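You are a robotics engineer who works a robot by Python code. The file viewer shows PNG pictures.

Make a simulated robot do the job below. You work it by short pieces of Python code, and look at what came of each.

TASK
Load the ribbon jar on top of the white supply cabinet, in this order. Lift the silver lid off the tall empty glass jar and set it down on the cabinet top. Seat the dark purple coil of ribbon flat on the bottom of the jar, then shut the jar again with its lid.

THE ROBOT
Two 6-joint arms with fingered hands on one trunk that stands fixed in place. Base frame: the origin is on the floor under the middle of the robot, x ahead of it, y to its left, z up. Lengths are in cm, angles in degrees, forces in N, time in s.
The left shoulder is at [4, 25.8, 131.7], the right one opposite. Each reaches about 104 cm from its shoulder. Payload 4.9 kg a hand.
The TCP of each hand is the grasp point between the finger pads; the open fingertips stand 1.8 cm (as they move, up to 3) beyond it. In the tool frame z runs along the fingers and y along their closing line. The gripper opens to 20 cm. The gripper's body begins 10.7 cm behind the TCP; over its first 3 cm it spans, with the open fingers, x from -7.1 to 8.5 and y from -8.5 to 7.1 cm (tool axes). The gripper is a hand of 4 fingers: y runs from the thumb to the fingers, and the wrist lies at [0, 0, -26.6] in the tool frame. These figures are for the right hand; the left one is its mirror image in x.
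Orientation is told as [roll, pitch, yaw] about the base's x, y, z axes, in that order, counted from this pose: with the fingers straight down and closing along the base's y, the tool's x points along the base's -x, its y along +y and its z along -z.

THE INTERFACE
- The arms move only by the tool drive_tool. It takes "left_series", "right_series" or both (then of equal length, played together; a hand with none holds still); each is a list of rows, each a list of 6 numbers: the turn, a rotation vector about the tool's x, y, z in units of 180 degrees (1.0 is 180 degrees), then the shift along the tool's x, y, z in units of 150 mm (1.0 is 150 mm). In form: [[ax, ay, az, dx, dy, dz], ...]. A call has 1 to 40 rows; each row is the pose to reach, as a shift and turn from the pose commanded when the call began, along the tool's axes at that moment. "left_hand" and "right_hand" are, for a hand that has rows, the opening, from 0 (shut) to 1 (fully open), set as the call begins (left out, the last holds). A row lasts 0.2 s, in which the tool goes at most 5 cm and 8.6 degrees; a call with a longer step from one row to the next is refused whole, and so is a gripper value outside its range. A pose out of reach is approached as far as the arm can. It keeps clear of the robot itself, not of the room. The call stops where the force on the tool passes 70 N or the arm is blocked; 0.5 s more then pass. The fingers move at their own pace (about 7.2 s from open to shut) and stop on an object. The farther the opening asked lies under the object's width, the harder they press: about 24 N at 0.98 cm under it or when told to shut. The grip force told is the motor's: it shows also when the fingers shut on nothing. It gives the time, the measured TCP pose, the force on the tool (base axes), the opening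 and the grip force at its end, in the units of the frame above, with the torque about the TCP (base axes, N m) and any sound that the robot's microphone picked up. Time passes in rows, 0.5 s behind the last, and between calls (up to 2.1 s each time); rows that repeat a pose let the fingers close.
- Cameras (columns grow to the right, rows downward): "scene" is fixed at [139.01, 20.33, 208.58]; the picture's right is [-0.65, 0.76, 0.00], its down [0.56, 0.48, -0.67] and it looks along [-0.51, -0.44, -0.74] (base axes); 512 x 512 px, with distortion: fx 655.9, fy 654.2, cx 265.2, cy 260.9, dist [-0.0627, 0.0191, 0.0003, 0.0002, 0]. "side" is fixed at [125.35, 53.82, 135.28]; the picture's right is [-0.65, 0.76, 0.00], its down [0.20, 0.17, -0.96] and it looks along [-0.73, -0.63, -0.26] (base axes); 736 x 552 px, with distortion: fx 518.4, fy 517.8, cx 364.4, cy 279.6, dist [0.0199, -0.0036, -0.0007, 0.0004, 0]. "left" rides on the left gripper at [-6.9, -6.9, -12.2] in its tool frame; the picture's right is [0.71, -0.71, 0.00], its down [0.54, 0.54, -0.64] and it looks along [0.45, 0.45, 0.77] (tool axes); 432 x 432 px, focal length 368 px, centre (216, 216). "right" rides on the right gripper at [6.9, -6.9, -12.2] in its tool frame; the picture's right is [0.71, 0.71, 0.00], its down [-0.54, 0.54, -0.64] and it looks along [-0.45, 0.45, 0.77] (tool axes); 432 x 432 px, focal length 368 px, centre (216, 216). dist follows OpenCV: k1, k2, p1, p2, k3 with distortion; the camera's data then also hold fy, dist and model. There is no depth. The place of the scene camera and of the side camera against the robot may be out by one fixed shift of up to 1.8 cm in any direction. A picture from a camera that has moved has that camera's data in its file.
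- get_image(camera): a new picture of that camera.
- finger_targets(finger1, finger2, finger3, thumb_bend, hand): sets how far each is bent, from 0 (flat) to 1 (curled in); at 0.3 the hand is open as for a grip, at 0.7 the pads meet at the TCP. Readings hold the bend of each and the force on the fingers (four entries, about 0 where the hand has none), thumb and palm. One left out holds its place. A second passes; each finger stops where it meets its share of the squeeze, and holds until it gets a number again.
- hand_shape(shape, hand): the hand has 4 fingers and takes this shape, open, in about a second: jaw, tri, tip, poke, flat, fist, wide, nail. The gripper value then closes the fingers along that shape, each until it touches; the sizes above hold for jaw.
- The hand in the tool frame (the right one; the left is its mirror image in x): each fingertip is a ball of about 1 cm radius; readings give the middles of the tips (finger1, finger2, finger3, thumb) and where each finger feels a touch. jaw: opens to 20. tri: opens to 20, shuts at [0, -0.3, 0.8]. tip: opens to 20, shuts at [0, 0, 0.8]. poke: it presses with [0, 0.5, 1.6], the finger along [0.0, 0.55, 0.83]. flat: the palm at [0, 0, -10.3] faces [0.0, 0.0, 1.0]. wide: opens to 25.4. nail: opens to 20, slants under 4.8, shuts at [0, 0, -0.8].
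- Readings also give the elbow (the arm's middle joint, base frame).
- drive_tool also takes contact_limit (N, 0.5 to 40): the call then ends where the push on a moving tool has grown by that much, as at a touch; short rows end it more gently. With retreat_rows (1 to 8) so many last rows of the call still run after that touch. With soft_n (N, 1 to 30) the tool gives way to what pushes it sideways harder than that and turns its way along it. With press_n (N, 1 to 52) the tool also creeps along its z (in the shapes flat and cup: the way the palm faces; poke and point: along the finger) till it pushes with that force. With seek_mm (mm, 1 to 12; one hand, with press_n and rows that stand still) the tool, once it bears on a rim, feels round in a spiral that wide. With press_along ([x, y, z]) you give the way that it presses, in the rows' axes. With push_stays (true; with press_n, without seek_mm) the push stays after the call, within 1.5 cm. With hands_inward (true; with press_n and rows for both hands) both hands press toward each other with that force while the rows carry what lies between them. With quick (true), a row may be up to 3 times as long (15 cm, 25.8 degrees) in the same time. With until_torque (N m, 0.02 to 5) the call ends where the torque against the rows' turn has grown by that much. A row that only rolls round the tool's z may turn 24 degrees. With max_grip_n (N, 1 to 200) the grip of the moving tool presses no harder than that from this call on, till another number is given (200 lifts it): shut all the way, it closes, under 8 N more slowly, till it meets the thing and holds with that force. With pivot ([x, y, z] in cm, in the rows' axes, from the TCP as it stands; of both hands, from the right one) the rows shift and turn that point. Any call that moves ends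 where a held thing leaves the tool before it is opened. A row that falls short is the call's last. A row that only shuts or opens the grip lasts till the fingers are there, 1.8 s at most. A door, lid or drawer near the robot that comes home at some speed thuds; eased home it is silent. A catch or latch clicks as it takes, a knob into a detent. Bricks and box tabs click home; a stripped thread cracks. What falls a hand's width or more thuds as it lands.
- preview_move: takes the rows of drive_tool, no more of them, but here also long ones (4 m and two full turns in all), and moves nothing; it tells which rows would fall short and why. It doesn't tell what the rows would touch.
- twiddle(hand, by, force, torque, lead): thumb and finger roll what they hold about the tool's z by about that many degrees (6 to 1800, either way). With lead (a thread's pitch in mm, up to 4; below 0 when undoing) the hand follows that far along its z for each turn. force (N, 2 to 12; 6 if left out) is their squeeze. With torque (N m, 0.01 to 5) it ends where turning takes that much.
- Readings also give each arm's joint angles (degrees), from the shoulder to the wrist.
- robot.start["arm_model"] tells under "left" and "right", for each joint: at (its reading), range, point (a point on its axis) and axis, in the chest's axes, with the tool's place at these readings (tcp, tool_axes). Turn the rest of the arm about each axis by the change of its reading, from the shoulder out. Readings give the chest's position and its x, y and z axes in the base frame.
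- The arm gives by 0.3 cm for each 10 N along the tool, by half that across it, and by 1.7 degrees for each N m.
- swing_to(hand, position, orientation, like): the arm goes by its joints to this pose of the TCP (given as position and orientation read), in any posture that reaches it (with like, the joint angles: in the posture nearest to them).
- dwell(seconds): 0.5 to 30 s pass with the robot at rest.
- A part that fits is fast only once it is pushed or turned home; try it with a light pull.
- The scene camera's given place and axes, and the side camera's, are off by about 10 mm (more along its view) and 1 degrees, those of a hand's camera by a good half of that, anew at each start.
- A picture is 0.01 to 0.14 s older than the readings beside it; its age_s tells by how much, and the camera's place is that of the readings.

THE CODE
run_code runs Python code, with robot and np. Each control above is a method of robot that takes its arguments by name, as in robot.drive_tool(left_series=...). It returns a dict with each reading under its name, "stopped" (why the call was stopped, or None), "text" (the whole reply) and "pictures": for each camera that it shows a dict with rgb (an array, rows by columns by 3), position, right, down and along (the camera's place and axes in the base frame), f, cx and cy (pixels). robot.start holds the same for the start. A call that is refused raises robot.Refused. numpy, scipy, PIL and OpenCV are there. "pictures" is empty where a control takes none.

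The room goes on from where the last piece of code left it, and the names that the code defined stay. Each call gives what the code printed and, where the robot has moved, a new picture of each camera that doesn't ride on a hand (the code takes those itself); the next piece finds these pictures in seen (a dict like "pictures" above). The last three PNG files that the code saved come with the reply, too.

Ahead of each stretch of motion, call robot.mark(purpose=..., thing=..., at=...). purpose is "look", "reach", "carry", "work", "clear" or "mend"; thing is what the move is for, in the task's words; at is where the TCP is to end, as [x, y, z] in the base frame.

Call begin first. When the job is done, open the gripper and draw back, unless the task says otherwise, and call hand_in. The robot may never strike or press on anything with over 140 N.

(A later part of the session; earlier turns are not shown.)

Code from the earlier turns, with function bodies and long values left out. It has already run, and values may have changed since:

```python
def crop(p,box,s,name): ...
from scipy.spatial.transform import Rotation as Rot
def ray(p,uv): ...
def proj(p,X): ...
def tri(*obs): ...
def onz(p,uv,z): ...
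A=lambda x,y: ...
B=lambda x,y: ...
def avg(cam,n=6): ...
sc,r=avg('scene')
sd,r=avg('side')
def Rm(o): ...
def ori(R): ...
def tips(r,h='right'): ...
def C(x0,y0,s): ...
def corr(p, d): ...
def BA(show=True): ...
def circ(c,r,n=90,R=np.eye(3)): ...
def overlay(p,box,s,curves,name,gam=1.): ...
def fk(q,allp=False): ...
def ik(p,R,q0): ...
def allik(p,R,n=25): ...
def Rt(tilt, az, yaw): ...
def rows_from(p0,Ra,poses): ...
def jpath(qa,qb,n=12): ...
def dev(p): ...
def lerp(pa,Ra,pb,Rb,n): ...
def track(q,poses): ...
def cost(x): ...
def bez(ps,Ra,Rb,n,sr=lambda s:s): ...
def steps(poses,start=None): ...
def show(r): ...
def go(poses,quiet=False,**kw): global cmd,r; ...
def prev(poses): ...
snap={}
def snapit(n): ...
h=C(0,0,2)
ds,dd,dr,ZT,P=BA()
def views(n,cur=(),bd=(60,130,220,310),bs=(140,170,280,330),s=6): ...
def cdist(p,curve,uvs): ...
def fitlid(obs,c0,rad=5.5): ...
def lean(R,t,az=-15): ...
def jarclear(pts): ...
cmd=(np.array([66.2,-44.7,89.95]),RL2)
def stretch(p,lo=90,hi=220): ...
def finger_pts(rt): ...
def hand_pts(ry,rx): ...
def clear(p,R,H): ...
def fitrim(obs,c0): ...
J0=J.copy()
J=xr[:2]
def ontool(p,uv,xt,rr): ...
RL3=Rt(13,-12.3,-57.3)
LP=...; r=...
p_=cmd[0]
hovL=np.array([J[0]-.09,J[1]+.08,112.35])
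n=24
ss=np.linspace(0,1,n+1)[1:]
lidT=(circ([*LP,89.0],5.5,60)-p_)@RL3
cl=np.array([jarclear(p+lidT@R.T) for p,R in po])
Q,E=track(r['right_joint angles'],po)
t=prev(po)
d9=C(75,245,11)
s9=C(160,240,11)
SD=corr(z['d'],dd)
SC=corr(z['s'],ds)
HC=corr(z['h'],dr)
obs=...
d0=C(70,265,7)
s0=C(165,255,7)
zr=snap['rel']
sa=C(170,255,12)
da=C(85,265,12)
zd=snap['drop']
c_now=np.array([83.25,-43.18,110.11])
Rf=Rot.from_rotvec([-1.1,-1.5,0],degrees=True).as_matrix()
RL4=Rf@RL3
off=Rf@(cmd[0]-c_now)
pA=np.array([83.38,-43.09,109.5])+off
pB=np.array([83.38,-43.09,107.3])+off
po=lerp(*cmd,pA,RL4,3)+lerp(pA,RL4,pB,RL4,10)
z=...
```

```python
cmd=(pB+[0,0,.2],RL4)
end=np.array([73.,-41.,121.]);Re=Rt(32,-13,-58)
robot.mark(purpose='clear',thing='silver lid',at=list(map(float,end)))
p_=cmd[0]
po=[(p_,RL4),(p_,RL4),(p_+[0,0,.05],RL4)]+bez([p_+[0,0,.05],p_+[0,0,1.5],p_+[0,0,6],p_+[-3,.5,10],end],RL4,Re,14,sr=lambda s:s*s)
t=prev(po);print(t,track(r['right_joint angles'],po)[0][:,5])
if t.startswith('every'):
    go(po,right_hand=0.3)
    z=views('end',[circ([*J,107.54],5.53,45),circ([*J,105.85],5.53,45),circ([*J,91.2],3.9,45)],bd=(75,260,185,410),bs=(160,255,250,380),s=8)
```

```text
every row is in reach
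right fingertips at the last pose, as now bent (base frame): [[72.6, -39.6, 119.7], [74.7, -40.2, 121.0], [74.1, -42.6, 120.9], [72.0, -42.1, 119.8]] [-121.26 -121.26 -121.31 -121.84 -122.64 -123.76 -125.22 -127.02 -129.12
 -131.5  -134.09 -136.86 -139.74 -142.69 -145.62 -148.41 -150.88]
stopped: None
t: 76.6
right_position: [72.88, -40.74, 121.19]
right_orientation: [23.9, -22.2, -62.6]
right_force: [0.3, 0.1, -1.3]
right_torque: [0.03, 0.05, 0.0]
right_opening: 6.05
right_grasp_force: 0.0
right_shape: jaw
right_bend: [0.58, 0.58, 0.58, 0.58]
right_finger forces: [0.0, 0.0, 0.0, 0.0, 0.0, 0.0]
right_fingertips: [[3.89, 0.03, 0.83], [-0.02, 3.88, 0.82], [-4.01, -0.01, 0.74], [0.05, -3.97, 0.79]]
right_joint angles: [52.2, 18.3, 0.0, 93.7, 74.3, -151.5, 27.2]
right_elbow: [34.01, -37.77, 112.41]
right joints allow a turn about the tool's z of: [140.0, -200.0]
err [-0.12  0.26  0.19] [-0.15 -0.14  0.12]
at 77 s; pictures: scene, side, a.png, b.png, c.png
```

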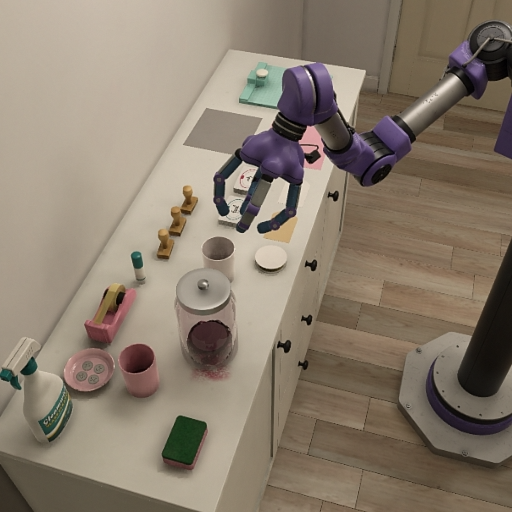

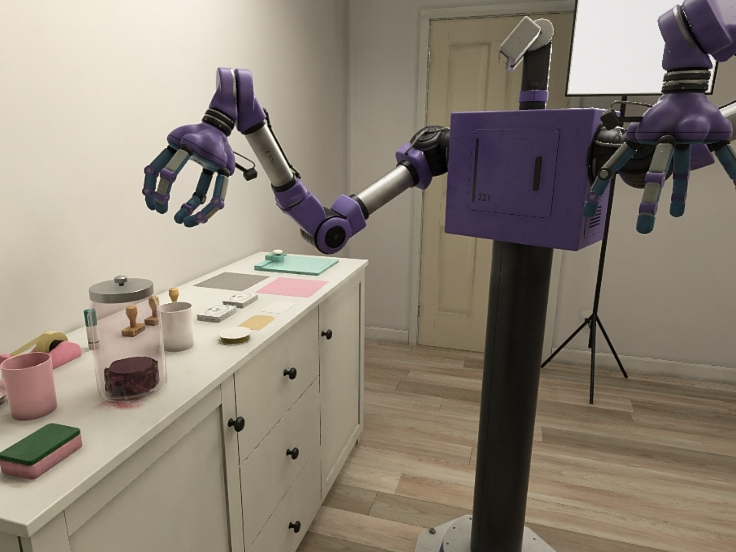

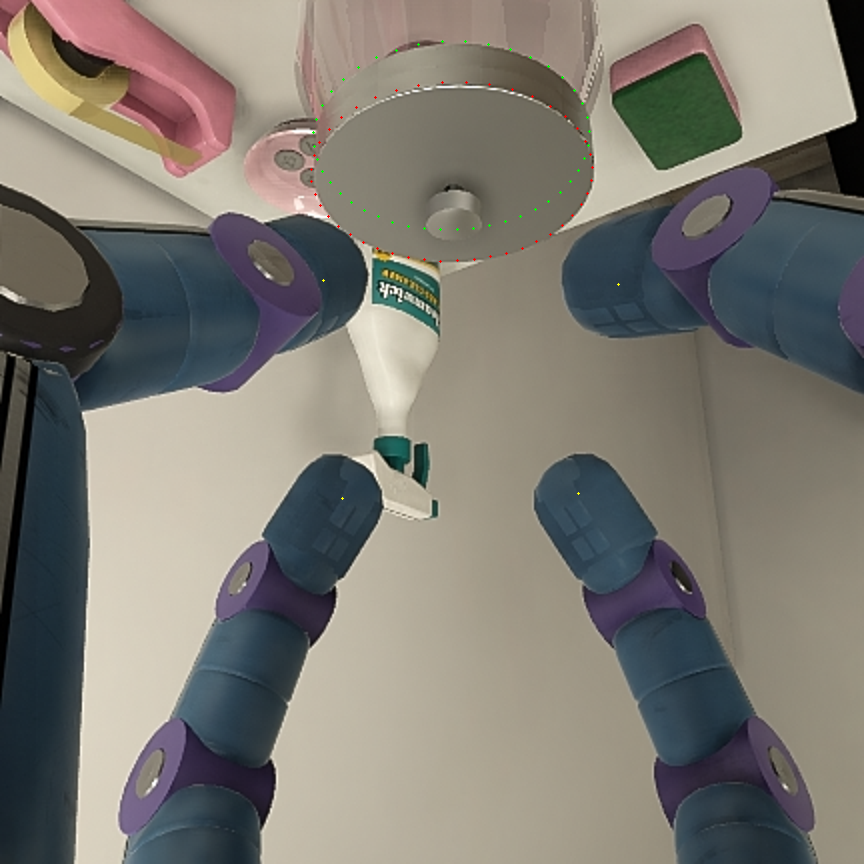

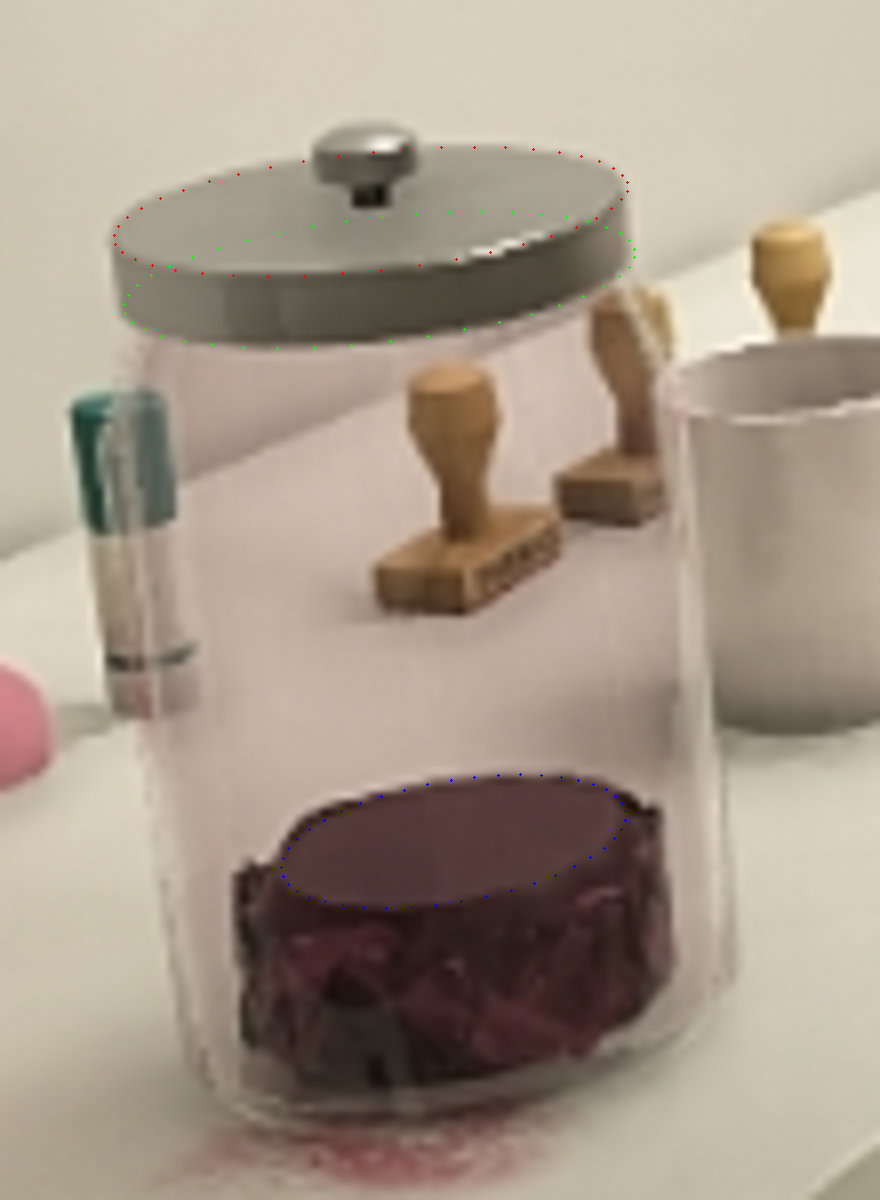

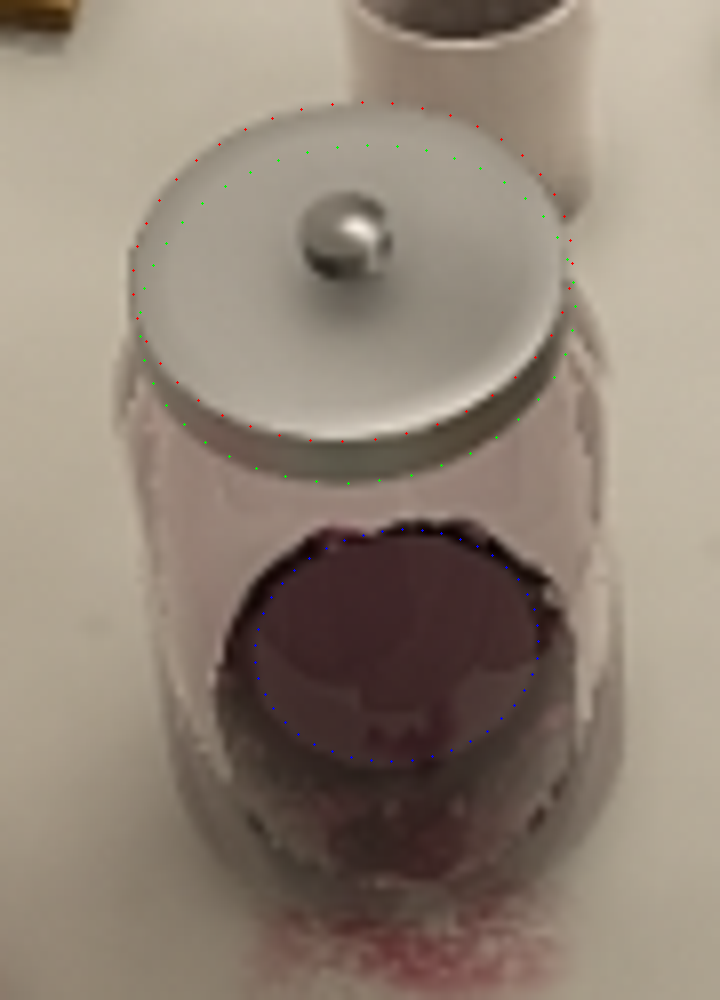

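Request:
hand_in()

```text
Handed in.
```

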